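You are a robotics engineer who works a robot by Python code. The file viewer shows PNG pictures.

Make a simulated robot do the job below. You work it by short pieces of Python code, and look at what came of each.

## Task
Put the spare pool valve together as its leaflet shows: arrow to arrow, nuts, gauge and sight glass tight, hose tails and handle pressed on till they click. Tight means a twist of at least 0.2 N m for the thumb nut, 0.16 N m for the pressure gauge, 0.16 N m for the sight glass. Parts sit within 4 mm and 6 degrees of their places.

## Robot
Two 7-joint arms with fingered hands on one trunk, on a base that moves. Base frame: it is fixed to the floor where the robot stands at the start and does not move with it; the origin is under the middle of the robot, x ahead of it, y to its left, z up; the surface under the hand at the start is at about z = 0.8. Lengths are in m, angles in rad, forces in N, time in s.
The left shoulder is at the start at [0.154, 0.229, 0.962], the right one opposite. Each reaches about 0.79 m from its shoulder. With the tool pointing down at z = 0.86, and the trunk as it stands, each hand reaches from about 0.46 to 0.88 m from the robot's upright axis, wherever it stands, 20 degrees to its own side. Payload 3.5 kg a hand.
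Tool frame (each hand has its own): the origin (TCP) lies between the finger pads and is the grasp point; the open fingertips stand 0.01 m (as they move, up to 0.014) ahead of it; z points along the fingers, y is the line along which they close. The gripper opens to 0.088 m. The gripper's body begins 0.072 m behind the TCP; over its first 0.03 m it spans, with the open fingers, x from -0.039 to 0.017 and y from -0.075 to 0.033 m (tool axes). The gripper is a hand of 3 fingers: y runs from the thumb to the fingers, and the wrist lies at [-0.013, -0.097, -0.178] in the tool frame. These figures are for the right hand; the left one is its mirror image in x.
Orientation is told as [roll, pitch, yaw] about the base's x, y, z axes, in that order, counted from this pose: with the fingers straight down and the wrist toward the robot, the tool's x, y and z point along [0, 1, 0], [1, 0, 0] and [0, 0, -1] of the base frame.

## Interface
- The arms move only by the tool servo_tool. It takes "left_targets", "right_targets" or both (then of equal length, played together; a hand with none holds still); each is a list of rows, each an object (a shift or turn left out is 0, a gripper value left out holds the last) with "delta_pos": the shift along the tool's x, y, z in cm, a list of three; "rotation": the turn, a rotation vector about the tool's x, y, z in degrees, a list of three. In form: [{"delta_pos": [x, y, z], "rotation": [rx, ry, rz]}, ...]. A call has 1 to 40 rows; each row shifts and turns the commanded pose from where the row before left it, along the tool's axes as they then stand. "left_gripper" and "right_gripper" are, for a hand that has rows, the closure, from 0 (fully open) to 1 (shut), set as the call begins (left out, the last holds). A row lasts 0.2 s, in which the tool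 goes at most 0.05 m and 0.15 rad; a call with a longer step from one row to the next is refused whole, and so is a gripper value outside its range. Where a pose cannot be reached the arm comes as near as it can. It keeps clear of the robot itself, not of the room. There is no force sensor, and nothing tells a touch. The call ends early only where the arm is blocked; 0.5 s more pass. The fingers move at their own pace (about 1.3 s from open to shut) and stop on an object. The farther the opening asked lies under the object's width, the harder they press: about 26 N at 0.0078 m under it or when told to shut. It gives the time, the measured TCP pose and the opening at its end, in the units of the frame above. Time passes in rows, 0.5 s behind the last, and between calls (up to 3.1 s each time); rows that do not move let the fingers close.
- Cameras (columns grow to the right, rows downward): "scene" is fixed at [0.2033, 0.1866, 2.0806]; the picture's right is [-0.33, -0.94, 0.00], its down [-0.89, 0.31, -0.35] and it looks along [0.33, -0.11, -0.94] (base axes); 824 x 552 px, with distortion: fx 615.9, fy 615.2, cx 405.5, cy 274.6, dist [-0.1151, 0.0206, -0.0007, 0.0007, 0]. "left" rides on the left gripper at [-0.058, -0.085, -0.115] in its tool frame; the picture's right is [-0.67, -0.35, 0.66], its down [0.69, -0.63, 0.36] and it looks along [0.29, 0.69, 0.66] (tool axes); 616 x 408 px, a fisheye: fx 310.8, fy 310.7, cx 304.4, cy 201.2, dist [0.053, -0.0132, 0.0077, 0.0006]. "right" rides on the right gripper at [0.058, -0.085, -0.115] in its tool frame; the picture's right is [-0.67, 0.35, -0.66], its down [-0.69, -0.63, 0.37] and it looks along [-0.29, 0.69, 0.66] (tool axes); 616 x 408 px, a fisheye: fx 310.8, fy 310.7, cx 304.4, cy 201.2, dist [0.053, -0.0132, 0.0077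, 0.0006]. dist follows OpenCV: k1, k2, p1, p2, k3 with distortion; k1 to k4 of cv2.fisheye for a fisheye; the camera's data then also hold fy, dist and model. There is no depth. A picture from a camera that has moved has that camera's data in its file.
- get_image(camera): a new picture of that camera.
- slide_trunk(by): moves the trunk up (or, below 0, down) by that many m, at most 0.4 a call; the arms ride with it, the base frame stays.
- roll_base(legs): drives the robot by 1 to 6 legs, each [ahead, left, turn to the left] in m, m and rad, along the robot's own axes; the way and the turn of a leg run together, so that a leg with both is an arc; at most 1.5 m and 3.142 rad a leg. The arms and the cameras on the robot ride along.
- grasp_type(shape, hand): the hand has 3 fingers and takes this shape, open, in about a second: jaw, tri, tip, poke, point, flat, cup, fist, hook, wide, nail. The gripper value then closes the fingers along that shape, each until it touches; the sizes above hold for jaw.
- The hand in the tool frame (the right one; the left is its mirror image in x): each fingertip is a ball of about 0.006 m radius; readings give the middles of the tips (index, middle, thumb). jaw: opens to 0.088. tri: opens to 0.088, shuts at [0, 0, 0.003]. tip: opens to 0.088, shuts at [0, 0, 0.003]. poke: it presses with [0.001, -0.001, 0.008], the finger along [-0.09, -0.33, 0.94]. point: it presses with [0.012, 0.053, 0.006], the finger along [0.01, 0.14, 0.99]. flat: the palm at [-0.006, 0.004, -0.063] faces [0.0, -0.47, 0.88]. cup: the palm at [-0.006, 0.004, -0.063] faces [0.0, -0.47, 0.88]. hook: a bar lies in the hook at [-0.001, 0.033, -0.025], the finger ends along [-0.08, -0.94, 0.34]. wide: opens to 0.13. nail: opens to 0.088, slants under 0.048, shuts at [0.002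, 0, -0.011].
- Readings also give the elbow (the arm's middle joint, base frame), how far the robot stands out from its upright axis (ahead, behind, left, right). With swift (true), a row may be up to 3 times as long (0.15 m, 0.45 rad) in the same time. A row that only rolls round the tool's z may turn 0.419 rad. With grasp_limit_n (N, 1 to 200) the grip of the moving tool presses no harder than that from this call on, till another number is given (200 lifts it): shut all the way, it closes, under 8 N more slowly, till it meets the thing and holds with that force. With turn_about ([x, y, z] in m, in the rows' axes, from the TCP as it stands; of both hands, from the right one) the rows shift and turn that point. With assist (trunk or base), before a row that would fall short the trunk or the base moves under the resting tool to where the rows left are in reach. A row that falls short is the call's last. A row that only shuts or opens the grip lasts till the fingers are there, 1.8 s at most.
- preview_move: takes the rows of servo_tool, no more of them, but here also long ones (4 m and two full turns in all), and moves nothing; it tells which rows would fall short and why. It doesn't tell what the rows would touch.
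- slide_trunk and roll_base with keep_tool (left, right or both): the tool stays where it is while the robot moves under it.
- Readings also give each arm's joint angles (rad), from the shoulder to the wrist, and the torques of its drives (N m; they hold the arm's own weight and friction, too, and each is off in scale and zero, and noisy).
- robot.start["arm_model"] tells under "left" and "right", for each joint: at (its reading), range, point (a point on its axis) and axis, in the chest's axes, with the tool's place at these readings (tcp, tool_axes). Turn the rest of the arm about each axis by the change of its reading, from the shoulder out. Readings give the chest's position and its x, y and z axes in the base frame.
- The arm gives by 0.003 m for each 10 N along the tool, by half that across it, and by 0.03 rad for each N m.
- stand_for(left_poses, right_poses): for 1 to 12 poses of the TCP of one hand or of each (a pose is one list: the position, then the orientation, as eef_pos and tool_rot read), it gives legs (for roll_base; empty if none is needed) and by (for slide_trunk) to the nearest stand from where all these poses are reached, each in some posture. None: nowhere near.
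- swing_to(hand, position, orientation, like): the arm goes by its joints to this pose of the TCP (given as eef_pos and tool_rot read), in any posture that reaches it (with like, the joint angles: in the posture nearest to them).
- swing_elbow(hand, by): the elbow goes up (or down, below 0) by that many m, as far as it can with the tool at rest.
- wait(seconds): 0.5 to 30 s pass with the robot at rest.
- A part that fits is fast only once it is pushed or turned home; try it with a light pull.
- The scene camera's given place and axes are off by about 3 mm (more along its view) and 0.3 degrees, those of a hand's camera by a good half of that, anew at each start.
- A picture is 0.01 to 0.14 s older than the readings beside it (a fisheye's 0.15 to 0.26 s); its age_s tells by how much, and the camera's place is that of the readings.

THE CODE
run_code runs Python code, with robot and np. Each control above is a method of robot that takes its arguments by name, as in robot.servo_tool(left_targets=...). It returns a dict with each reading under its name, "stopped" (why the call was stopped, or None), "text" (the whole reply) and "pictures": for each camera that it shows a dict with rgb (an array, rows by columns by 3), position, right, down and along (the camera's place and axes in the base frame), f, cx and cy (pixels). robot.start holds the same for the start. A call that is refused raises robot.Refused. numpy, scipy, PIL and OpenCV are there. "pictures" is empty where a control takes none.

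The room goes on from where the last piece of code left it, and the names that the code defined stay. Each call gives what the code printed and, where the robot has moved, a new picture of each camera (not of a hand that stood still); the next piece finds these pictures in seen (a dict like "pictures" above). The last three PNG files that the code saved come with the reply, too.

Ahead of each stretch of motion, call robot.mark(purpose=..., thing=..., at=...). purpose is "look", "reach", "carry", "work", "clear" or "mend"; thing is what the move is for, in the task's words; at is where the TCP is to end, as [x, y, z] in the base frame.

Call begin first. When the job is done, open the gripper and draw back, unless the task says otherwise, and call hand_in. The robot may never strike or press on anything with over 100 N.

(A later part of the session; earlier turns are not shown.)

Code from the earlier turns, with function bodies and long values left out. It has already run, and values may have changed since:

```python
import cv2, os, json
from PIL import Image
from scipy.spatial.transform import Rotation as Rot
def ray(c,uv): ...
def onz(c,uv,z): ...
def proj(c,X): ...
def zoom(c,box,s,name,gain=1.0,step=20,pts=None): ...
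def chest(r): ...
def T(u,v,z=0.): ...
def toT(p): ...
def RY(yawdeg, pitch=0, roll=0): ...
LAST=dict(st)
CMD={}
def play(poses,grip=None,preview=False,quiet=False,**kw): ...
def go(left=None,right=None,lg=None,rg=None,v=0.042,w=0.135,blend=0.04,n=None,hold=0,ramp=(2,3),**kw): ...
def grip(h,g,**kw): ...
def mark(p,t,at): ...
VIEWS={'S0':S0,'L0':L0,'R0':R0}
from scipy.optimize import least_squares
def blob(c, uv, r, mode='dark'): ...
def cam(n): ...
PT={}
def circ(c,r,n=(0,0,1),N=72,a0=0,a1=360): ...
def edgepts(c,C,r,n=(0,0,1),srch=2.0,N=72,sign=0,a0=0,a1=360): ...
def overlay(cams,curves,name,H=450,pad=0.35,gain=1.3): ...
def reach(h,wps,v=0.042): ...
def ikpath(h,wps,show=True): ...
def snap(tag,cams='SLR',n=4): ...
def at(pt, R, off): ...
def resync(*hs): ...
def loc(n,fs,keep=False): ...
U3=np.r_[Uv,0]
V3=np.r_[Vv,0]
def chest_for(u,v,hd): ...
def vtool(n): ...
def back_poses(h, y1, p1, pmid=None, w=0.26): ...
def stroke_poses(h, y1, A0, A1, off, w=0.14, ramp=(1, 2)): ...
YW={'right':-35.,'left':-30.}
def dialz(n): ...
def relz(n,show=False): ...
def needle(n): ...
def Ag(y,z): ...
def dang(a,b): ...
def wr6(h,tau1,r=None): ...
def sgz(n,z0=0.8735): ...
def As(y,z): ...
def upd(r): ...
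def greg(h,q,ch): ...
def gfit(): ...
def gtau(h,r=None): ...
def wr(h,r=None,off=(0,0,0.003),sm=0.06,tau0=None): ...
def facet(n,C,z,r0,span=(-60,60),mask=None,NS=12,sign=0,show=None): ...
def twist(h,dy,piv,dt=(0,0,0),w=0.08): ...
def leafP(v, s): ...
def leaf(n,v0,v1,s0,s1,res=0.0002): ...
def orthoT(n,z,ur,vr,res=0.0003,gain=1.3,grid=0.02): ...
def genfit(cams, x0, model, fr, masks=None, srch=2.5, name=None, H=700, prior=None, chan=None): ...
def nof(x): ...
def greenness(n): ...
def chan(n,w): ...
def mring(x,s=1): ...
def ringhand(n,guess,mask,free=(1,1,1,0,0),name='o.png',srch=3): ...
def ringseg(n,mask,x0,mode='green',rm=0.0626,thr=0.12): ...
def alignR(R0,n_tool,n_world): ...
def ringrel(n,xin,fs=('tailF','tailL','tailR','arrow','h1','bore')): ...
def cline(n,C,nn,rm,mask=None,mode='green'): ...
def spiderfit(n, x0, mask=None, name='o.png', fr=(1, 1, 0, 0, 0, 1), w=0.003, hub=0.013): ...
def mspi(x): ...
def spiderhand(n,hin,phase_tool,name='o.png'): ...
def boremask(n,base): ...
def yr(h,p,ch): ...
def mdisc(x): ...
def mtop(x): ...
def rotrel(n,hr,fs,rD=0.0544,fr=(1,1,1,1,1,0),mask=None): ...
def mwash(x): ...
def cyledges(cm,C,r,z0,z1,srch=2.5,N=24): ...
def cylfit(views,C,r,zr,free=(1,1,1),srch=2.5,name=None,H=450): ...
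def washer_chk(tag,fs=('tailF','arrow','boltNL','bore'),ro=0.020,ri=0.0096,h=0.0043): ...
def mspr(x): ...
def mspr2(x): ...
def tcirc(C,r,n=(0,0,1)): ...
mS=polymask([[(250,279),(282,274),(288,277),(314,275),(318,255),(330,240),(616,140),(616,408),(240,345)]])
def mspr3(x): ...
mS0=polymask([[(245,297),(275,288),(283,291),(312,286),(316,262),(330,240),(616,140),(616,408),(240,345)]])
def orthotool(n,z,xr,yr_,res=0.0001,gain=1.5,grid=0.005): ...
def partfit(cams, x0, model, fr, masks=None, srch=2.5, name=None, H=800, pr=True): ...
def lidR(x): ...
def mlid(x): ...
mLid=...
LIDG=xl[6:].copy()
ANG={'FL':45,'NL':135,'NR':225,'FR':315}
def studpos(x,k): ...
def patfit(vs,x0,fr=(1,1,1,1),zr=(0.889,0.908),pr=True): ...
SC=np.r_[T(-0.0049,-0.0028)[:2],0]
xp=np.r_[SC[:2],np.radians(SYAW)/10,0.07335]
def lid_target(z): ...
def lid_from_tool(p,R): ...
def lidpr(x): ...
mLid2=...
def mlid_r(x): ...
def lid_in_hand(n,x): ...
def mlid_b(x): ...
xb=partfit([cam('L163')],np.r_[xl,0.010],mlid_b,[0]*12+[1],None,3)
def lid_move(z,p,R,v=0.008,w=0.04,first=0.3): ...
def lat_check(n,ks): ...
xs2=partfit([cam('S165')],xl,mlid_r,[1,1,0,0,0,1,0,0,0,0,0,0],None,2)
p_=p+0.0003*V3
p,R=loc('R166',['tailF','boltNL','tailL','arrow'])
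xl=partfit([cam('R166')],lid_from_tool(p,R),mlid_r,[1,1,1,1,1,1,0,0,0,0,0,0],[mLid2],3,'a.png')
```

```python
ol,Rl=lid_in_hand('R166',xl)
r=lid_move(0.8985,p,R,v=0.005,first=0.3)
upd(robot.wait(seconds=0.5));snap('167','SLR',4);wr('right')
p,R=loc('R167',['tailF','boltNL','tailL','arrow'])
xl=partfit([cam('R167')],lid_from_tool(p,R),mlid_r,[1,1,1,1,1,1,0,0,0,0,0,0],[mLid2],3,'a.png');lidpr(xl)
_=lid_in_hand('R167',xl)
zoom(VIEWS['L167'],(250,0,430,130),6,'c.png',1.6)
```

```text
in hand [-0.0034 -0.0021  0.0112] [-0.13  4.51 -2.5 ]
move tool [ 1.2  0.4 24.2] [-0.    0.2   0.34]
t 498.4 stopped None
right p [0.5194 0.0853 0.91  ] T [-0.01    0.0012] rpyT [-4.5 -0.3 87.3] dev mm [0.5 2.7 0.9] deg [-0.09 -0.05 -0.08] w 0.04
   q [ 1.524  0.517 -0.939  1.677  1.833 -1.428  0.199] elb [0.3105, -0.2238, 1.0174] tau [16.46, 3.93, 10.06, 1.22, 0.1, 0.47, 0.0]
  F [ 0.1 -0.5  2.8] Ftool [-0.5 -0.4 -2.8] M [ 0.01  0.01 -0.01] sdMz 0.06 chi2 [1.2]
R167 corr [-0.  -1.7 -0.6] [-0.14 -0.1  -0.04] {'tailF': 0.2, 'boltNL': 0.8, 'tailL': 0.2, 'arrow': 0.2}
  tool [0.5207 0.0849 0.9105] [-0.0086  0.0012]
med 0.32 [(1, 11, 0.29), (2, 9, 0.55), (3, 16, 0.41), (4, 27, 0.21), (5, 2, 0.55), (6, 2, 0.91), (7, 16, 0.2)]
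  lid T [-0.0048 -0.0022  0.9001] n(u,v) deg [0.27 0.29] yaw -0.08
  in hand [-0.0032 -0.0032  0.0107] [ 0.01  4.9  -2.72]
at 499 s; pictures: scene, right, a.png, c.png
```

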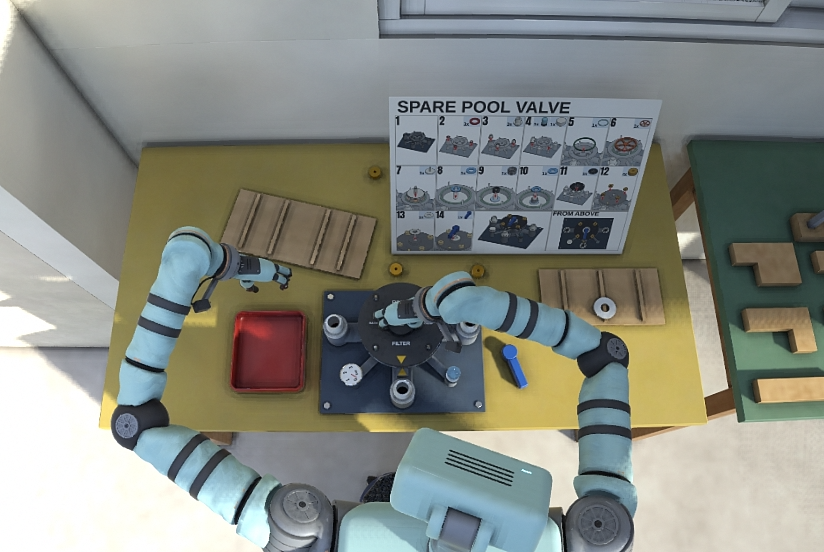

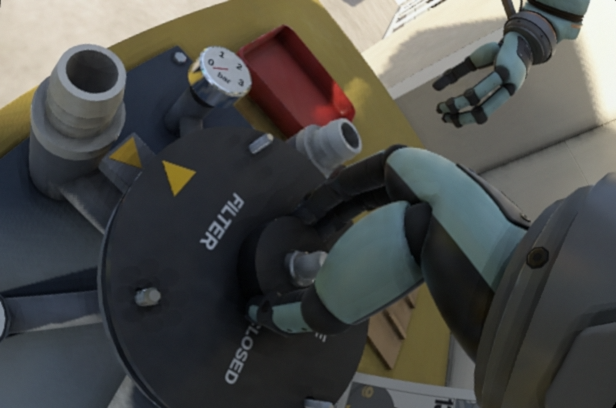

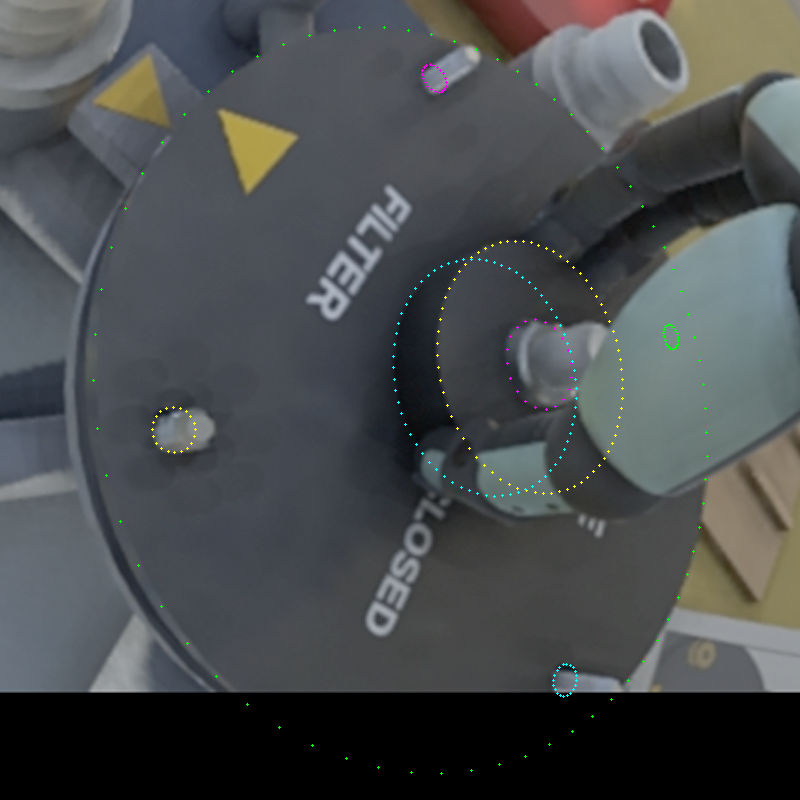

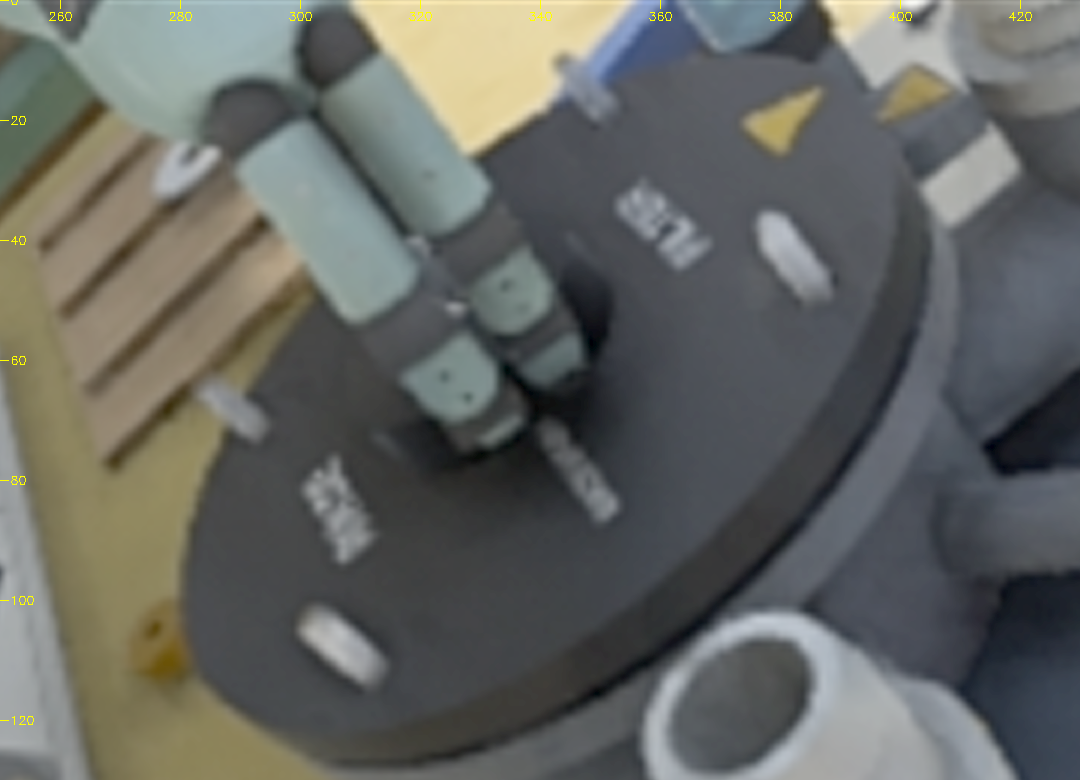

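```python
mark('clear','lid',CMD['right'][0])
r=grip('right',0.25,quiet=True)
upd(robot.wait(seconds=0.5));snap('168','SLR',4)
p,R=loc('R168',['tailF','boltNL','tailL','arrow']);loc('L168',['tailL','arrow','boltNL','boltFL'])
def mlid_t(x):
    o=mlid_r(x);return [o[4],o[6],o[7]]
def mlid_L(x):
    C=x[:3];n=lidR(x)[:,2];return [(C,n,x[8],0,-70,70),(C,n,x[8],0,110,250)]
x=partfit([cam('R168')],np.r_[SC[:2],0.8985,0,0,xp[2],LIDG],mlid_t,[0,0,1,0,0,0,0,0,0,0,0,0],[mLid],3);lidpr(x)
x=partfit([cam('L168')],np.r_[SC[:2],0.8985,0,0,xp[2],LIDG],mlid_L,[0,0,1,0,0,0,0,0,0,0,0,0],None,2);lidpr(x)
STUD={k:studpos(xp,k) for k in ANG}
for nm,ch in (('here',chest(LAST)),('L 0.2,-40',chest_for(-0.457,0.2,-40)),('L 0.15,-40',chest_for(-0.457,0.15,-40))):
    print(nm)
    for h in('left','right'):
        print('  ',h,{k:yr(h,STUD[k]+[0,0,0.912],ch) for k in ANG},{k:yr(h,np.r_[PT[k][:2],0.812],ch) for k in('nutA','nutB','nutC','nutD')})
```

```text
tips [[0.0054, 0.0388, 0.0031], [-0.0108, 0.0393, 0.0031], [0.0007, -0.0399, 0.0028]]
R168 corr [ 0.9 -0.7  0.4] [-0.14 -0.03 -0.07] {'tailF': 0.2, 'boltNL': 0.9, 'tailL': 0.1, 'arrow': 0.3}
  tool [0.5204 0.0849 0.9098] [-0.0089  0.0011]
L168 corr [-0.6 -0.7  0.3] [ 0.   -0.03  0.07] {'tailL': 0.7, 'arrow': 0.1, 'boltNL': 0.6, 'boltFL': 0.3}
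  tool [0.6571 0.303  0.9659] [0.0506 0.2515]
med 0.65 [(0, 24, 0.45), (1, 7, 0.81), (2, 13, 0.76)]
  lid T [-0.0049 -0.0028  0.8999] n(u,v) deg [0. 0.] yaw -0.17
med 0.23 [(0, 36, 0.16), (1, 37, 0.32)]
  lid T [-0.0049 -0.0028  0.8968] n(u,v) deg [0. 0.] yaw -0.17
here
   left {'FL': ((-135, 75), 1.88), 'NL': ((-135, -30), 2.31), 'NR': ((-150, 60), 2.21), 'FR': ((-135, 75), 1.8)} {'nutA': ((-105, 60), 1.33), 'nutB': ((-90, 30), 0.99), 'nutC': ((-120, 30), 1.29), 'nutD': None}
   right {'FL': ((-60, 120), 1.39), 'NL': ((-45, 165), 1.75), 'NR': ((-60, 150), 2.1), 'FR': ((-75, 150), 1.74)} {'nutA': ((-30, 75), 0.97), 'nutB': ((-90, 105), 1.51), 'nutC': ((-45, 150), 2.08), 'nutD': None}
L 0.2,-40
   left {'FL': ((-165, 0), 2.28), 'NL': ((-180, -90), 2.45), 'NR': ((-180, 30), 2.23), 'FR': ((-165, 45), 1.99)} {'nutA': ((-180, 15), 1.81), 'nutB': ((-105, 15), 1.18), 'nutC': ((-120, 0), 1.07), 'nutD': ((-45, 15), 0.59)}
   right {'FL': ((-75, 90), 1.4), 'NL': ((-90, 120), 1.92), 'NR': ((-105, 120), 1.95), 'FR': ((-90, 75), 1.44)} {'nutA': ((-15, 15), 0.5), 'nutB': ((-30, -15), 0.34), 'nutC': ((-105, 45), 1.18), 'nutD': None}
L 0.15,-40
   left {'FL': ((-150, 0), 2.37), 'NL': ((-165, -120), 2.37), 'NR': ((-180, -15), 2.4), 'FR': ((-165, 0), 2.14)} {'nutA': ((-180, 15), 1.92), 'nutB': ((-135, 45), 1.42), 'nutC': ((-135, 30), 1.37), 'nutD': ((-45, 30), 0.79)}
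   right {'FL': ((-60, 90), 1.34), 'NL': ((-75, 135), 1.86), 'NR': ((-90, 120), 1.95), 'FR': ((-90, 90), 1.44)} {'nutA': ((0, 0), 0.34), 'nutB': ((-30, 0), 0.52), 'nutC': ((-105, 60), 1.31), 'nutD': None}
at 501 s; pictures: scene, right
```

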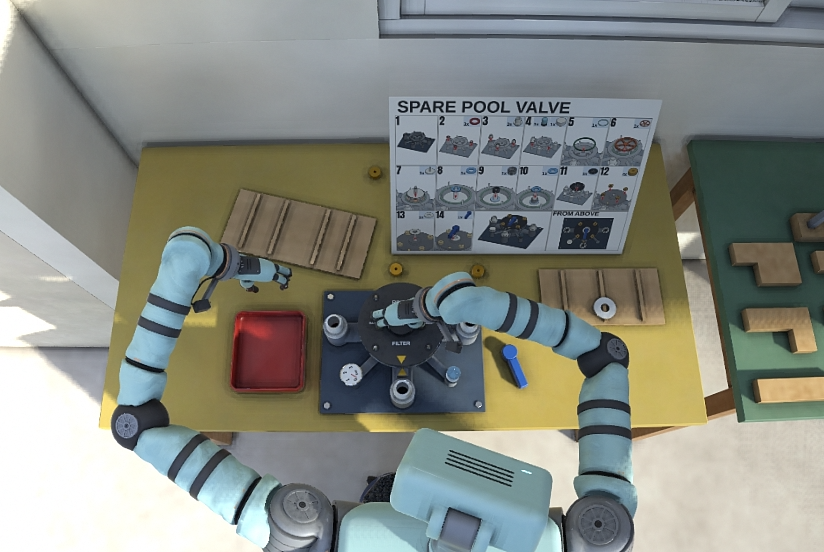

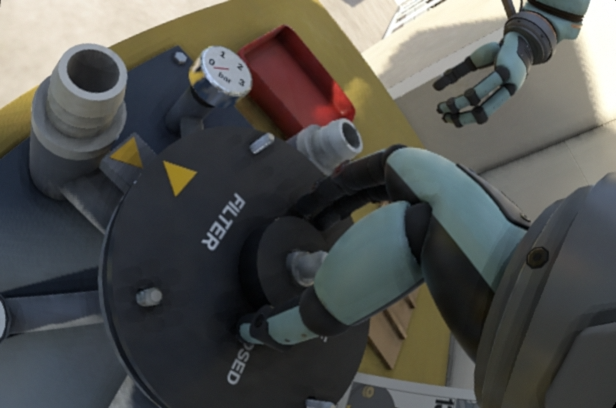

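```python
print(leafP(0,0),leafP(-0.5,0.3))
def bestview(v,s):
    P=leafP(v,s);o=[]
    for n in VIEWS:
        if n[0]!='S':
            cm=cam(n);d=P-cm['position']
            if d@cm['along']>0.03:
                uv=proj(cm,P)
                if 40<uv[0]<576 and 40<uv[1]<368:
                    u_=uv[0] if n[0]=='R' else 609-uv[0]
                    if not(u_>250 and uv[1]>110):o.append((round(float(np.linalg.norm(d)),3),n))
    return sorted(o)[:4]
im=leaf('S160',0.02,-0.51,0,0.36,0.0005);Image.fromarray(np.clip(im,0,255).astype(np.uint8)).save('a.png')
for nm,v,s in(('12',-0.45,0.165),('13',-0.03,0.05),('14',-0.11,0.05),('fin',-0.24,0.05),('above',-0.42,0.05)):print(nm,bestview(v,s))
```

```text
[0.7028 0.022  0.818 ] [ 0.6832 -0.4992  1.0786]
12 [(0.518, 'R5'), (0.518, 'R7'), (0.519, 'R4'), (0.519, 'R6')]
13 [(0.276, 'L116'), (0.277, 'L115'), (0.281, 'L114'), (0.287, 'L117')]
14 [(0.285, 'R26'), (0.286, 'R25'), (0.354, 'R124'), (0.355, 'R132')]
fin [(0.302, 'R124'), (0.302, 'R132'), (0.354, 'R7'), (0.354, 'R8')]
above [(0.144, 'R3'), (0.166, 'R2'), (0.256, 'R17'), (0.256, 'R20')]
at 501 s; pictures: a.png
```

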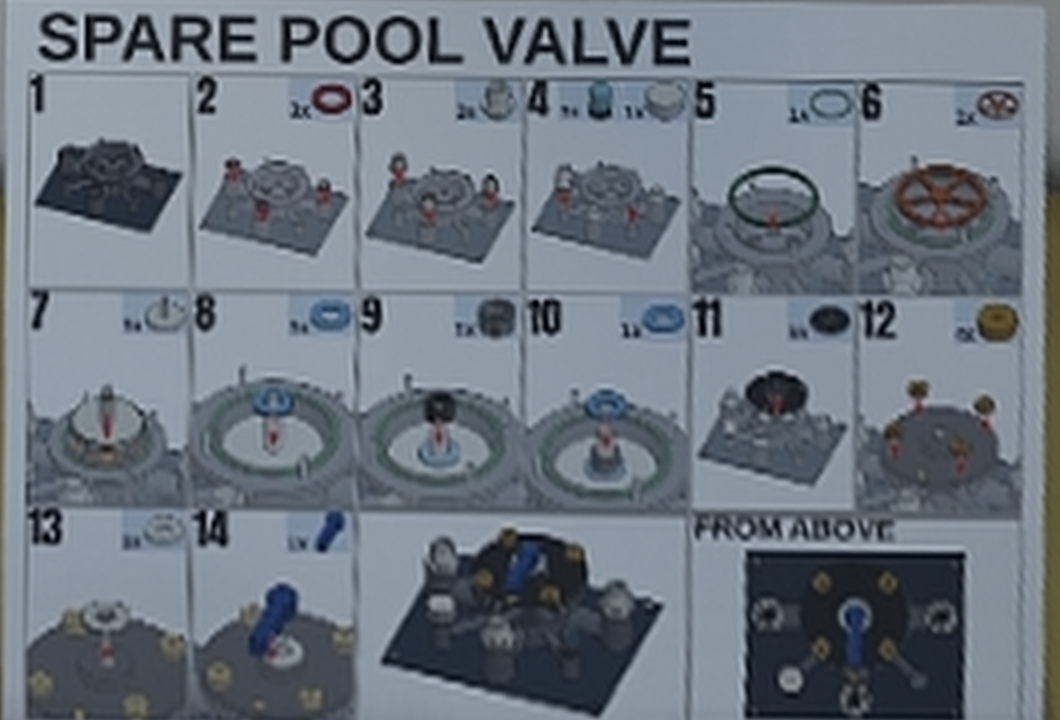

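```python
resync('right');cp,cR=CMD['right']
on=np.array([-0.0012,-0.001,0.])
Y0=135
ph=at(np.r_[PT['nutC'][:2],0.838],RY(Y0),on)
w=[(cp+[0,0,0.055],None),(T(0.015,-0.20,0.965),RY(118)),(ph+[0,0,0.05],RY(Y0)),(ph,RY(Y0))]
pS=STUD['NR']+[0,0,0.912]
reach('right',w+[(ph-[0,0,0.027],RY(Y0)),(ph+[0,0,0.12],RY(Y0)),(pS+[0,0,0.04],RY(Y0)),(pS,RY(Y0)),(pS,RY(45)),(pS,RY(-50)),(pS,RY(45)),(pS,RY(Y0+5))])
ikpath('right',w+[(ph-[0,0,0.027],RY(Y0)),(ph+[0,0,0.12],RY(Y0)),(pS+[0,0,0.04],RY(Y0)),(pS,RY(Y0)),(pS,RY(45)),(pS,RY(-50)),(pS,RY(45)),(pS,RY(Y0+5))])
print(robot.start['arm_model']['right']['range'])
```

```text
right hand would fall short: row 4, 5 (row 4: joint 5 at its end (1 is at the shoulder); short by 0.047 m and 0.0 rad; another posture of the arm reaches the last pose; with assist the robot looks for a place from which the rows are in reach)
[-0.01   0.001  0.964] e 0.0001 [ 1.63  0.53 -0.91  1.64  1.96 -1.49  0.23] elb [-0.1  -0.35  1.05]
[ 0.015 -0.2    0.965] e 0.0000 [ 1.5   0.86 -0.8   1.44  2.72 -2.05 -0.44] elb [-0.14 -0.45  1.05]
[ 0.025 -0.257  0.888] e 0.0001 [ 1.4   0.83 -0.83  1.28  2.81 -2.31 -0.75] elb [-0.15 -0.45  1.02]
[ 0.025 -0.257  0.838] e 0.0002 [ 1.3   0.78 -0.8   1.25  2.67 -2.27 -0.84] elb [-0.15 -0.45  0.99]
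[ 0.025 -0.257  0.811] e 0.0002 [ 1.25  0.74 -0.78  1.23  2.6  -2.25 -0.89] elb [-0.15 -0.44  0.97]
[ 0.025 -0.257  0.958] e 0.0473 [ 1.57  1.03 -1.05  1.32  2.83 -2.03 -0.93] elb [-0.16 -0.49  1.08]
[-0.057 -0.055  0.952] e 0.0002 [ 1.62  0.55 -0.92  1.52  2.63 -1.92 -0.44] elb [-0.11 -0.36  1.05]
[-0.057 -0.055  0.912] e 0.0001 [ 1.53  0.53 -0.93  1.53  2.54 -1.89 -0.49] elb [-0.11 -0.36  1.02]
[-0.057 -0.055  0.912] e 0.0000 [ 1.6   0.76 -1.12  2.14  1.5  -1.5   1.36] elb [-0.12 -0.42  1.06]
[-0.057 -0.055  0.912] e 0.0001 [ 2.61  0.26 -2.04  1.77  2.36 -1.51  2.97] elb [-0.19 -0.2   1.28]
[-0.057 -0.055  0.912] e 0.0000 [ 2.21  0.83 -1.8   2.14  1.37 -0.84  1.46] elb [-0.14 -0.39  1.22]
[-0.057 -0.055  0.912] e 0.0001 [ 1.84  0.64 -1.39  1.5   2.78 -1.56 -0.9 ] elb [-0.11 -0.36  1.11]
[[-1.15192, 2.96706], [-0.40143, 2.56563], [-2.56563, 2.56563], [0.03491, 2.51327], [-2.86234, 2.86234], [-2.86234, 2.86234], [-3.00197, 3.00197]]
at 501 s; pictures: scene
```

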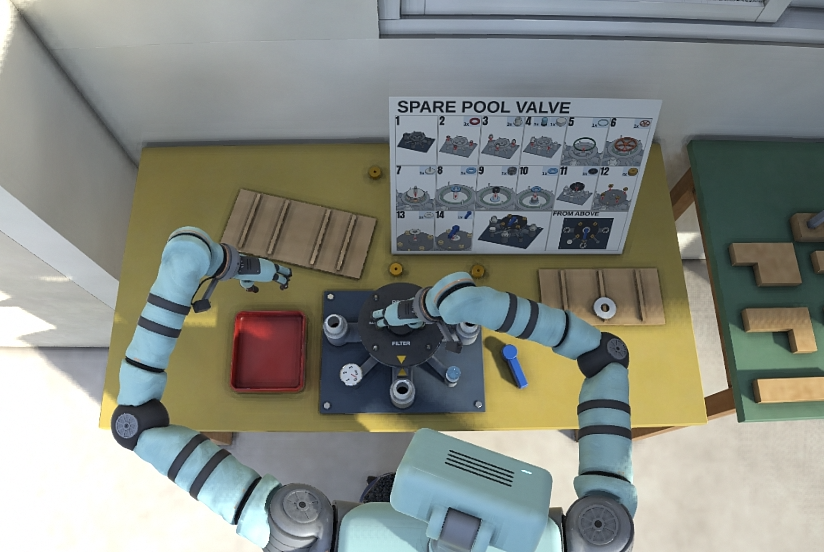

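```python
Y0=100
ph=at(np.r_[PT['nutC'][:2],0.838],RY(Y0),on)
w=[(cp+[0,0,0.055],None),(T(0.015,-0.20,0.965),RY(95)),(ph+[0,0,0.05],RY(Y0)),(ph,RY(Y0))]
for ya,yb in((135,-35),(140,-40),(130,-45)):
    reach('right',w+[(ph-[0,0,0.027],RY(Y0)),(ph+[0,0,0.12],RY(Y0)),(pS+[0,0,0.04],RY(ya)),(pS,RY(ya)),(pS,RY(45)),(pS,RY(yb)),(pS,RY(45)),(pS,RY(ya)),(pS,RY(45)),(pS,RY(yb))])
mark('reach','thumb nut',ph)
r=go(right=w,blend=0.03);YW['right']=Y0
upd(robot.wait(seconds=0.5));snap('169','SLR',4)
zoom(VIEWS['R169'],(200,200,340,340),6,'a.png',1.3)
zoom(VIEWS['L169'],(250,0,430,130),6,'c.png',1.6)
```

```text
every row is in reach
every row is in reach
every row is in reach
t 503.7 stopped None
right p [ 0.4667 -0.1714  0.8341] T [ 0.0224 -0.2589] rpyT [ 0.2 -0.2 99.7] dev mm [-3.7 -1.2 -3.9] deg [ 0.21  0.2  -0.28] w 0.0662
   q [ 1.131  0.946 -0.707  1.559  2.334 -1.712 -0.553] elb [0.1851, -0.3369, 0.9779] tau [13.97, 6.97, 8.73, 1.49, 0.18, 0.26, 0.0]
at 504 s; pictures: scene, right, a.png, c.png
```

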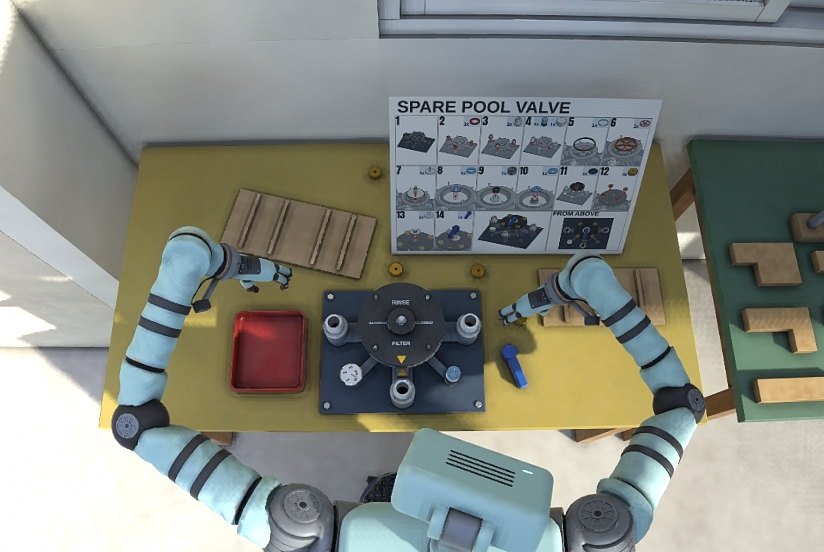

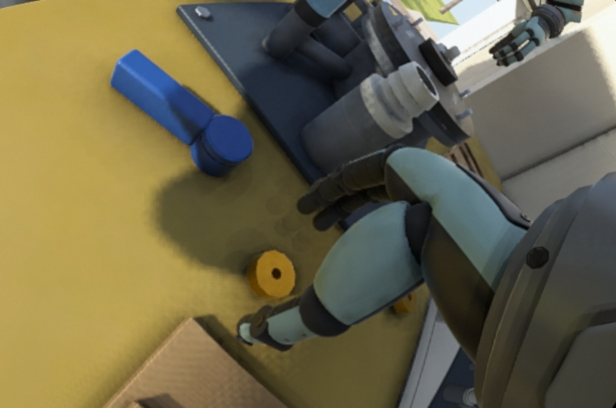

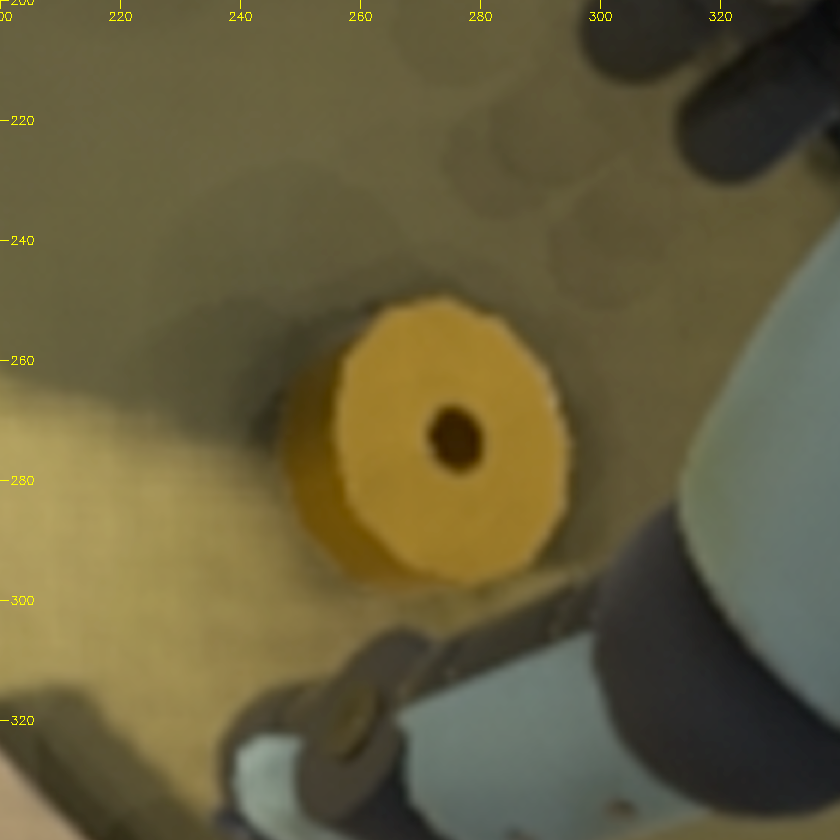

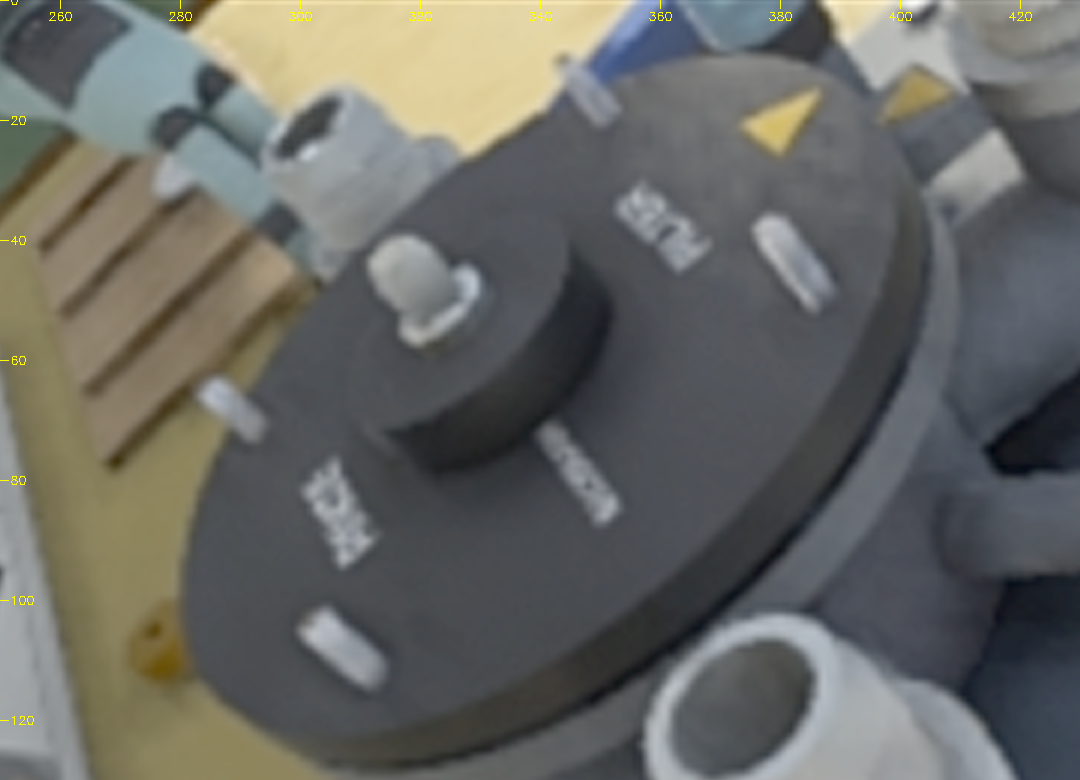

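```python
def nutfit(n,x0,fr,mask=None,srch=3,name=None,parts='tbh',pr=True):
    # x=[top centre(3), tilt(2), apothem, hole r, height, phase/10 (a flat's normal, base frame)]
    cm=cam(n);cp_=np.array(cm['position']);x=np.array(x0,float);fr=np.array(fr,bool)
    def frame(x):
        n_=nof(x);e1=np.cross([0,1,0],n_);e1/=np.linalg.norm(e1);return n_,e1,np.cross(n_,e1)
    for it in range(5):
        n_,e1,e2=frame(x);E=[];s_=srch if it<2 else min(srch,1.3);dv=cp_-x[:3];az=np.degrees(np.arctan2(dv@e2,dv@e1));px=np.linalg.norm(dv)/cm['f']
        for k in parts:
            if k=='t':e=edgepts(cm,x[:3],x[5]*1.012,n_,s_,180,0,0,360);dz=0
            if k=='b':e=edgepts(cm,x[:3]-x[7]*n_,x[5]*1.012,n_,s_,50,0,az-65,az+65);dz=1
            if k=='h':e=edgepts(cm,x[:3],x[6],n_,min(s_,2),36,1,0,360);dz=0
            if len(e) and mask is not None:
                ei=np.round(e).astype(int);e=e[mask[ei[:,1],ei[:,0]]>0]
            if len(e):E.append((k,ray(cm,e),dz))
        def res(y,ph=None):
            z=x.copy();z[fr]=y;n_,e1,e2=frame(z);o=[]
            if ph is not None:z[8]=ph
            for k,d,dz in E:
                cc=z[:3]-dz*z[7]*n_;t=((cc-cp_)@n_)/(d@n_);q=cp_+d*t[:,None]-cc;rad=np.linalg.norm(q,axis=1)
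                if k=='h':o.append((rad-z[6])/px)
                else:
                    th=np.arctan2(q@e2,q@e1)-z[8]*10;dd=(th+np.pi/12)%(np.pi/6)-np.pi/12;o.append((rad*np.cos(dd)-z[5])/px)
            return np.concatenate(o)
        f0=fr.copy();f0[8]=False;frs=fr;fr=f0
        s=least_squares(res,x[fr],x_scale=1e-3,loss='cauchy',f_scale=0.35);x[fr]=s.x
        if frs[8]:
            phs=np.radians(np.arange(0,30,0.5))/10;cs=np.array([np.log1p((res(x[fr],ph)/0.3)**2).sum() for ph in phs]);x[8]=phs[cs.argmin()]
        fr=frs
    p,R=vtool(n);n_,e1,e2=frame(x);ty=np.degrees(np.arctan2(R[1,1],R[0,1]))
    if pr:print('nut top T',toT(x[:3]),'tool',R.T@(x[:3]-p),'n tool',(R.T@n_).round(3),(x[5:8]*1e3).round(2),'phase %.1f (from tool y %.1f)'%(np.degrees(x[8]*10),(np.degrees(x[8]*10)-ty+15)%30-15),'contrast %.0f'%(cs.max()-cs.min() if fr[8] else 0),'med',np.median(np.abs(s.fun)).round(2),len(s.fun))
    if name:
        a=x[8]*10+np.pi/12+np.arange(13)*np.pi/6;V=x[5]/np.cos(np.pi/12)*(np.outer(np.cos(a),e1)+np.outer(np.sin(a),e2));V=np.vstack([V[i]+(V[i+1]-V[i])*f for i in range(12) for f in(0,.25,.5,.75)])
        overlay([cm],[x[:3]+V,x[:3]+V-x[7]*n_,circ(x[:3],x[6],n_,16)],name,700,0.5,1.4)
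    return x
xn=np.r_[PT['nutC'][:2],0.8147,0,0,0.0135,0.003,0.013,0]
p,R=vtool('R169');xn[:3]=onz(cam('R169'),np.array([[276,273.3]]),0.8140)
xn=nutfit('R169',xn,[1,1,0,0,0,1,1,1,1],None,3,'a.png')
for n in('R133','R134','R150','R154'):
    x=xn.copy();x[:3]=PT['nutC'];x=nutfit(n,x,[1,1,0,0,0,1,1,1,1],None,4)
```

```text
nut top T [ 0.0284 -0.2572  0.814 ] tool [-0.0057  0.0006  0.0188] n tool [ 0.003  0.001 -1.   ] [13.34  3.21 14.02] phase 14.0 (from tool y -6.9) contrast 116 med 0.22 250
nut top T [ 0.0262 -0.2585  0.8152] tool [0.0158 0.0981 0.0302] n tool [ 0.001  0.    -1.   ] [13.29  2.91 16.18] phase 12.0 (from tool y 0.8) contrast 53 med 0.21 257
nut top T [ 0.0275 -0.2587  0.8152] tool [0.0149 0.0983 0.0031] n tool [ 0.003 -0.    -1.   ] [13.27  2.99 15.74] phase 14.5 (from tool y 3.3) contrast 39 med 0.26 253
nut top T [ 0.0271 -0.2581  0.8152] tool [0.0824 0.0993 0.0023] n tool [-0.002  0.002 -1.   ] [13.38  2.9  12.25] phase 14.0 (from tool y 2.7) contrast 41 med 0.31 226
nut top T [ 0.0272 -0.2575  0.8152] tool [0.0913 0.0972 0.0069] n tool [ 0.001 -0.001 -1.   ] [12.96  2.72 15.72] phase 14.5 (from tool y 3.2) contrast 38 med 0.34 248
at 504 s; pictures: a.png
```

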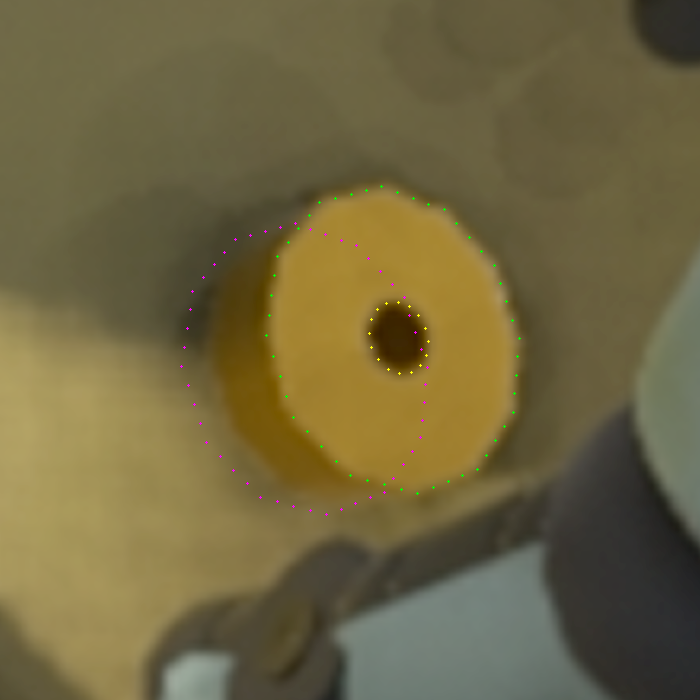

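```python
ims=[]
for n,k in(('R134','nutC'),('R150','nutC'),('R154','nutC'),('R150','nutB'),('R169','nutC'),('L160','nutA'),('R132','nutB'),('R133','nutC')):
    uv=proj(cam(n),PT[k]-[0,0,0.006]);px=np.linalg.norm(PT[k]-cam(n)['position'])/cam(n)['f'];hw=0.024/px
    im=cv2.warpAffine(VIEWS[n]['rgb'].astype('f'),np.array([[150/hw,0,-(uv[0]-hw)*150/hw],[0,150/hw,-(uv[1]-hw)*150/hw]]),(300,300),flags=cv2.INTER_CUBIC)
    ims.append(np.clip(255*(np.clip(im,0,255)/255)**(1/1.4),0,255).astype(np.uint8))
Image.fromarray(np.vstack([np.hstack(ims[:4]),np.hstack(ims[4:])])).save('a.png')
for n in('R169','R134','R150'):
    x=xn.copy();x[7]=0.009
    if n!='R169':x[:3]=PT['nutC']
    x=nutfit(n,x,[1,1,0,0,0,1,1,1,1],None,2)
```

```text
nut top T [ 0.0284 -0.2572  0.814 ] tool [-0.0057  0.0006  0.0188] n tool [ 0.003  0.001 -1.   ] [13.33  3.18  9.03] phase 13.0 (from tool y -7.9) contrast 128 med 0.21 256
nut top T [ 0.0276 -0.2587  0.8152] tool [0.0148 0.0984 0.0031] n tool [ 0.003 -0.    -1.   ] [13.28  3.01  9.97] phase 16.0 (from tool y 4.8) contrast 46 med 0.3 266
nut top T [ 0.0271 -0.258   0.8152] tool [0.0824 0.0994 0.0023] n tool [-0.002  0.002 -1.   ] [13.36  2.93  9.44] phase 13.5 (from tool y 2.2) contrast 54 med 0.31 255
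at 504 s; pictures: a.png
```

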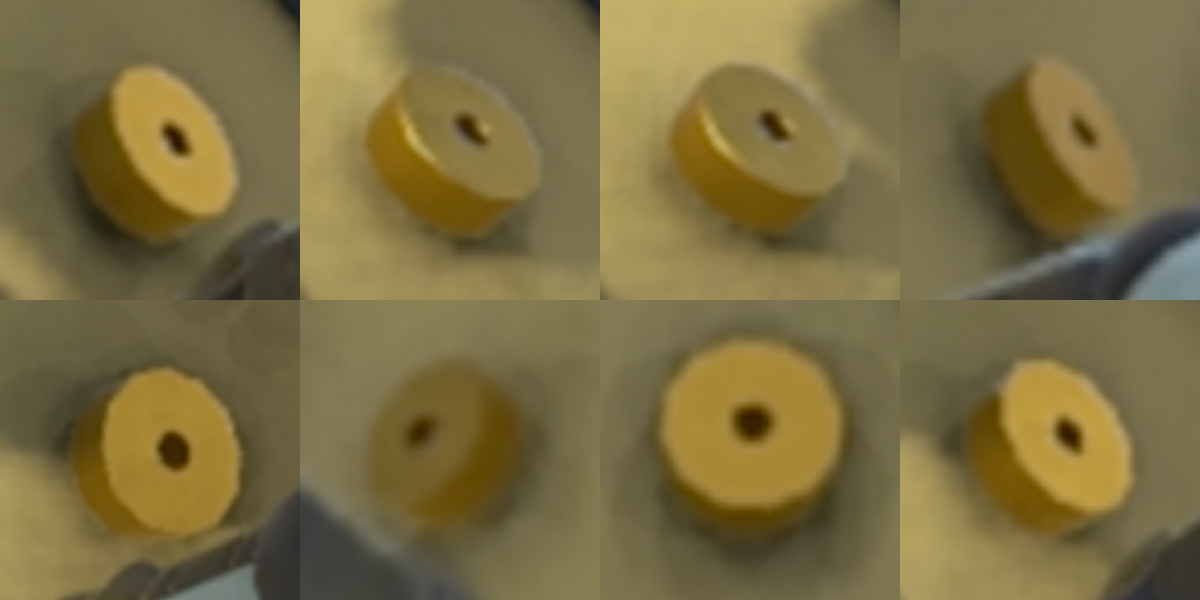

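```python
NG=np.array([0.01333,0.0031,0.0094])
resync('right');cp,cR=CMD['right'];d=cR@np.array([-0.0043,0.0012,0.0203])
mark('reach','thumb nut',cp+d)
r=go(right=[(cp+d*[1,1,0.3],RY(93)),(cp+d,RY(93))],v=0.010,w=0.06,blend=0.004,rg=0.55);YW['right']=93
upd(robot.wait(seconds=0.5));snap('170','R',4)
xn[5:8]=NG
xn=nutfit('R170',xn,[1,1,0,0,0,0,0,0,1],mS0,4,'a.png');x=nutfit('R170',xn,[1,1,1,0,0,0,0,0,1],mS0,2)
```

```text
t 505.6 stopped None
right p [ 0.4731 -0.17    0.8154] T [ 0.028  -0.2555] rpyT [ 0.  -0.2 93.6] dev mm [1.4 0.9 2. ] deg [ 0.22 -0.06  0.59] w 0.0395
   q [ 1.084  0.93  -0.698  1.567  2.224 -1.609 -0.52 ] elb [0.1811, -0.3353, 0.9652] tau [13.51, 6.53, 8.86, 1.53, 0.21, 0.28, -0.04]
nut top T [ 0.0281 -0.2573  0.814 ] tool [ 0.0008 -0.0021  0.0004] n tool [-0.     0.004 -1.   ] [13.33  3.1   9.4 ] phase 11.0 (from tool y -3.7) contrast 97 med 0.3 246
nut top T [ 0.0276 -0.2581  0.8151] tool [ 0.0014 -0.0029 -0.0006] n tool [-0.     0.004 -1.   ] [13.33  3.1   9.4 ] phase 12.0 (from tool y -2.7) contrast 114 med 0.22 248
at 506 s; pictures: scene, right, a.png
```

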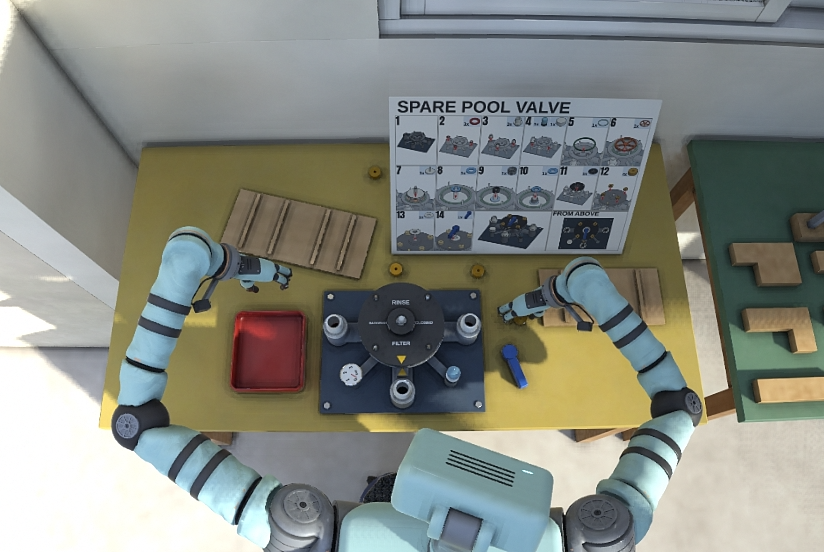

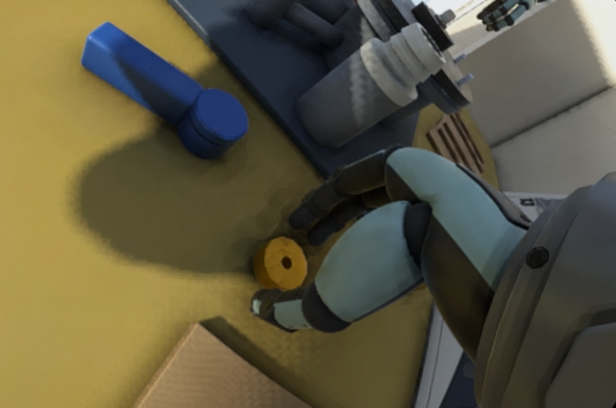

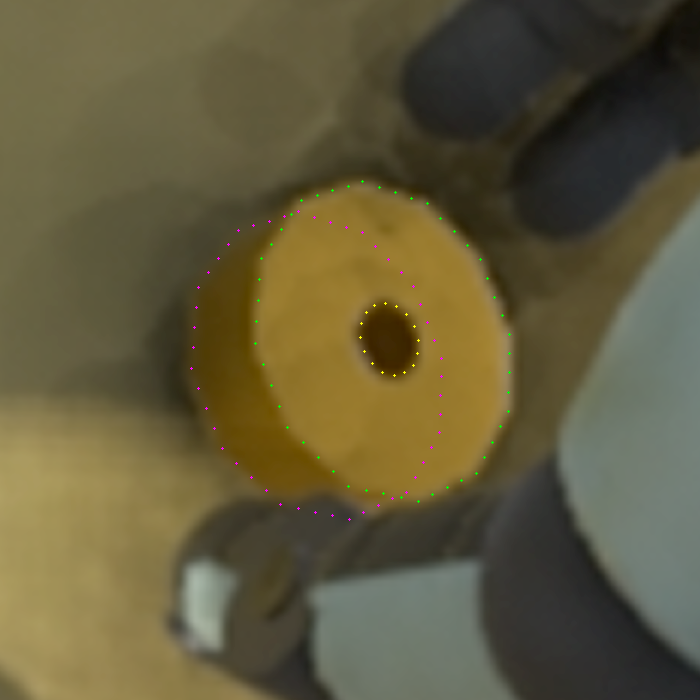

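```python
resync('right');cp,cR=CMD['right'];d=cR@np.array([0.0021,-0.0015,0.0014])
r=play({'right':[(cp+d,cR)]},quiet=True)
upd(robot.wait(seconds=0.5));snap('171','R',3)
x=nutfit('R171',xn,[1,1,0,0,0,0,0,0,1],mS0,4);x=nutfit('R171',x,[1,1,1,0,0,0,0,0,1],mS0,2)
p,R=vtool('R171');o=R.T@(x[:3]-p)
if abs(o[0]+0.001)<0.0016:
    r=grip('right',1.0,grasp_limit_n=10)
    upd(robot.wait(seconds=0.5));snap('172','R',4);print(np.array(LAST['right_fingertips']).round(4).tolist())
    x=nutfit('R172',x,[1,1,0,0,0,0,0,0,1],mS,4);xn=nutfit('R172',x,[1,1,1,1,1,0,0,0,1],mS,2,'a.png')
```

```text
nut top T [ 0.0287 -0.2572  0.814 ] tool [-0.0007 -0.0022 -0.0018] n tool [-0.002  0.004 -1.   ] [13.33  3.1   9.4 ] phase 13.0 (from tool y -1.7) contrast 132 med 0.23 233
nut top T [ 0.0285 -0.2577  0.8146] tool [-0.0004 -0.0026 -0.0024] n tool [-0.002  0.004 -1.   ] [13.33  3.1   9.4 ] phase 14.0 (from tool y -0.7) contrast 133 med 0.24 237
t 509.2 stopped None
right p [ 0.4714 -0.1704  0.8126] T [ 0.0265 -0.2564] rpyT [ 0.  -0.2 93.6] dev mm [ 0.3  0.5 -1. ] deg [0.01 0.   0.1 ] w 0.022
   q [ 1.077  0.934 -0.696  1.574  2.22  -1.604 -0.522] elb [0.1767, -0.3361, 0.9606] tau [13.39, 6.46, 8.63, 1.39, 0.24, 0.28, -0.06]
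tips [[0.0054, 0.0159, 0.0031], [-0.0098, 0.0144, 0.0035], [0.0008, -0.0184, 0.0018]]
[[0.0041, 0.0147, 0.0036], [-0.0104, 0.0152, 0.0039], [0.001, -0.0167, 0.0017]]
nut top T [ 0.029  -0.2554  0.8146] tool [-0.0012 -0.0002 -0.0023] n tool [-0.002  0.004 -1.   ] [13.33  3.1   9.4 ] phase 8.5 (from tool y -6.2) contrast 63 med 0.25 184
nut top T [ 0.0282 -0.257   0.8166] tool [-0.0002 -0.0018 -0.0043] n tool [-0.012  0.034 -0.999] [13.33  3.1   9.4 ] phase 8.0 (from tool y -6.7) contrast 79 med 0.28 186
at 510 s; pictures: scene, right, a.png
```

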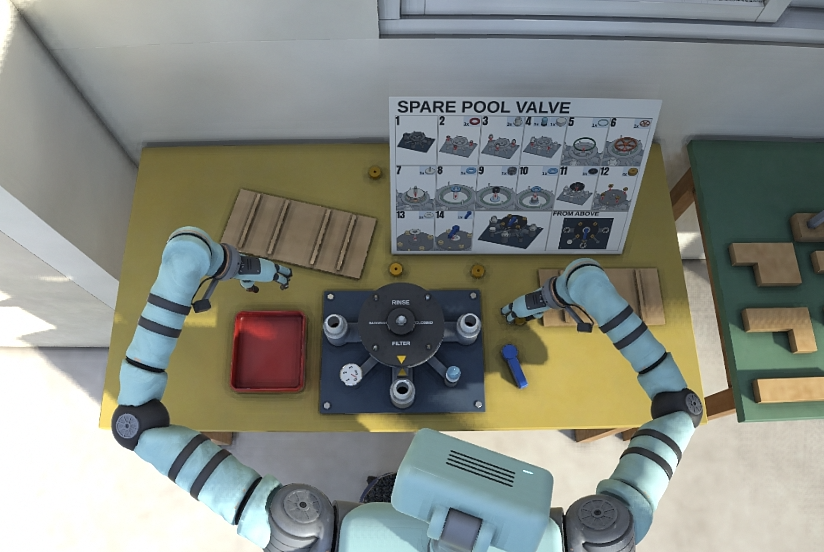

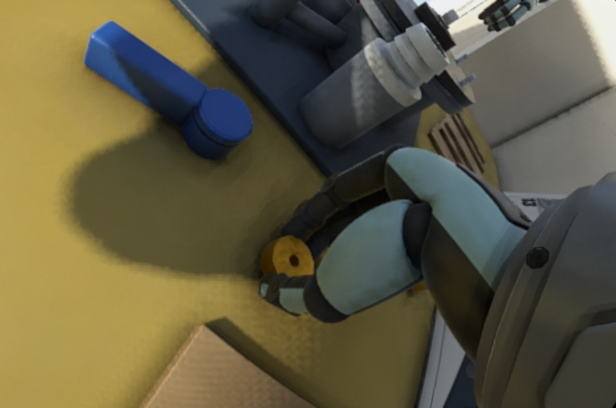

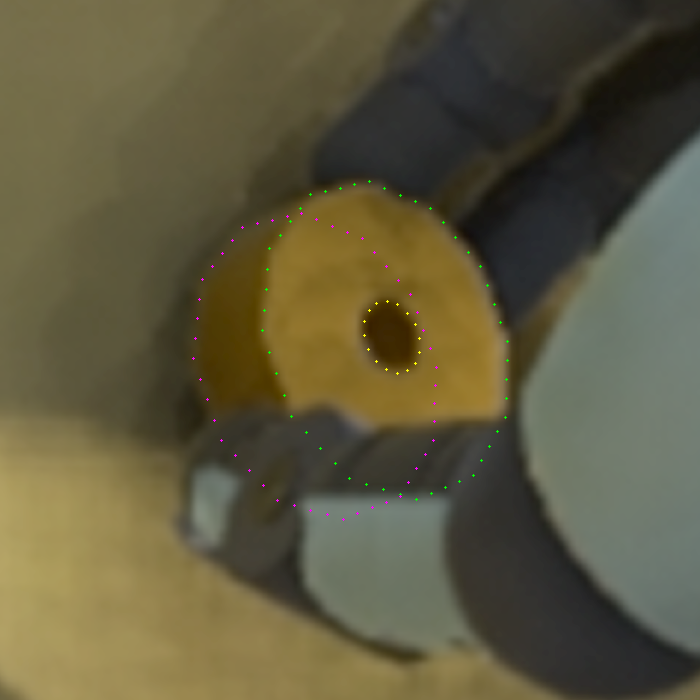

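```python
resync('right');cp,cR=CMD['right']
onut=np.array([-0.001,-0.0005,-0.0025])
ph=at(STUD['NR']+[0,0,0.938],RY(135),onut)
w=[(cp+[0,0,0.13],None),(ph+[0,0,0.018]-0.07*V3+0.025*U3,RY(122)),(ph+[0,0,0.015],RY(135)),(ph,RY(135))]
reach('right',w)
mark('carry','thumb nut',ph)
r=go(right=w,blend=0.035);YW['right']=135
upd(robot.wait(seconds=0.5));snap('173','SLR',4)
zoom(VIEWS['R173'],(200,200,340,340),6,'a.png',1.3)
zoom(VIEWS['L173'],(300,0,400,70),8,'c.png',1.4)
```

```text
every row is in reach
t 512.9 stopped None
right p [0.4578 0.0485 0.9381] T [-0.0565 -0.0535] rpyT [ -0.1   0.1 134.6] dev mm [1.8 0.9 2.6] deg [-0.08 -0.1  -0.45] w 0.0191
   q [ 1.573  0.531 -0.887  1.546  2.581 -1.932 -0.407] elb [0.3143, -0.2273, 1.0323] tau [15.34, 4.21, 9.1, 1.0, 0.32, 0.27, -0.04]
at 513 s; pictures: scene, right, a.png, c.png
```

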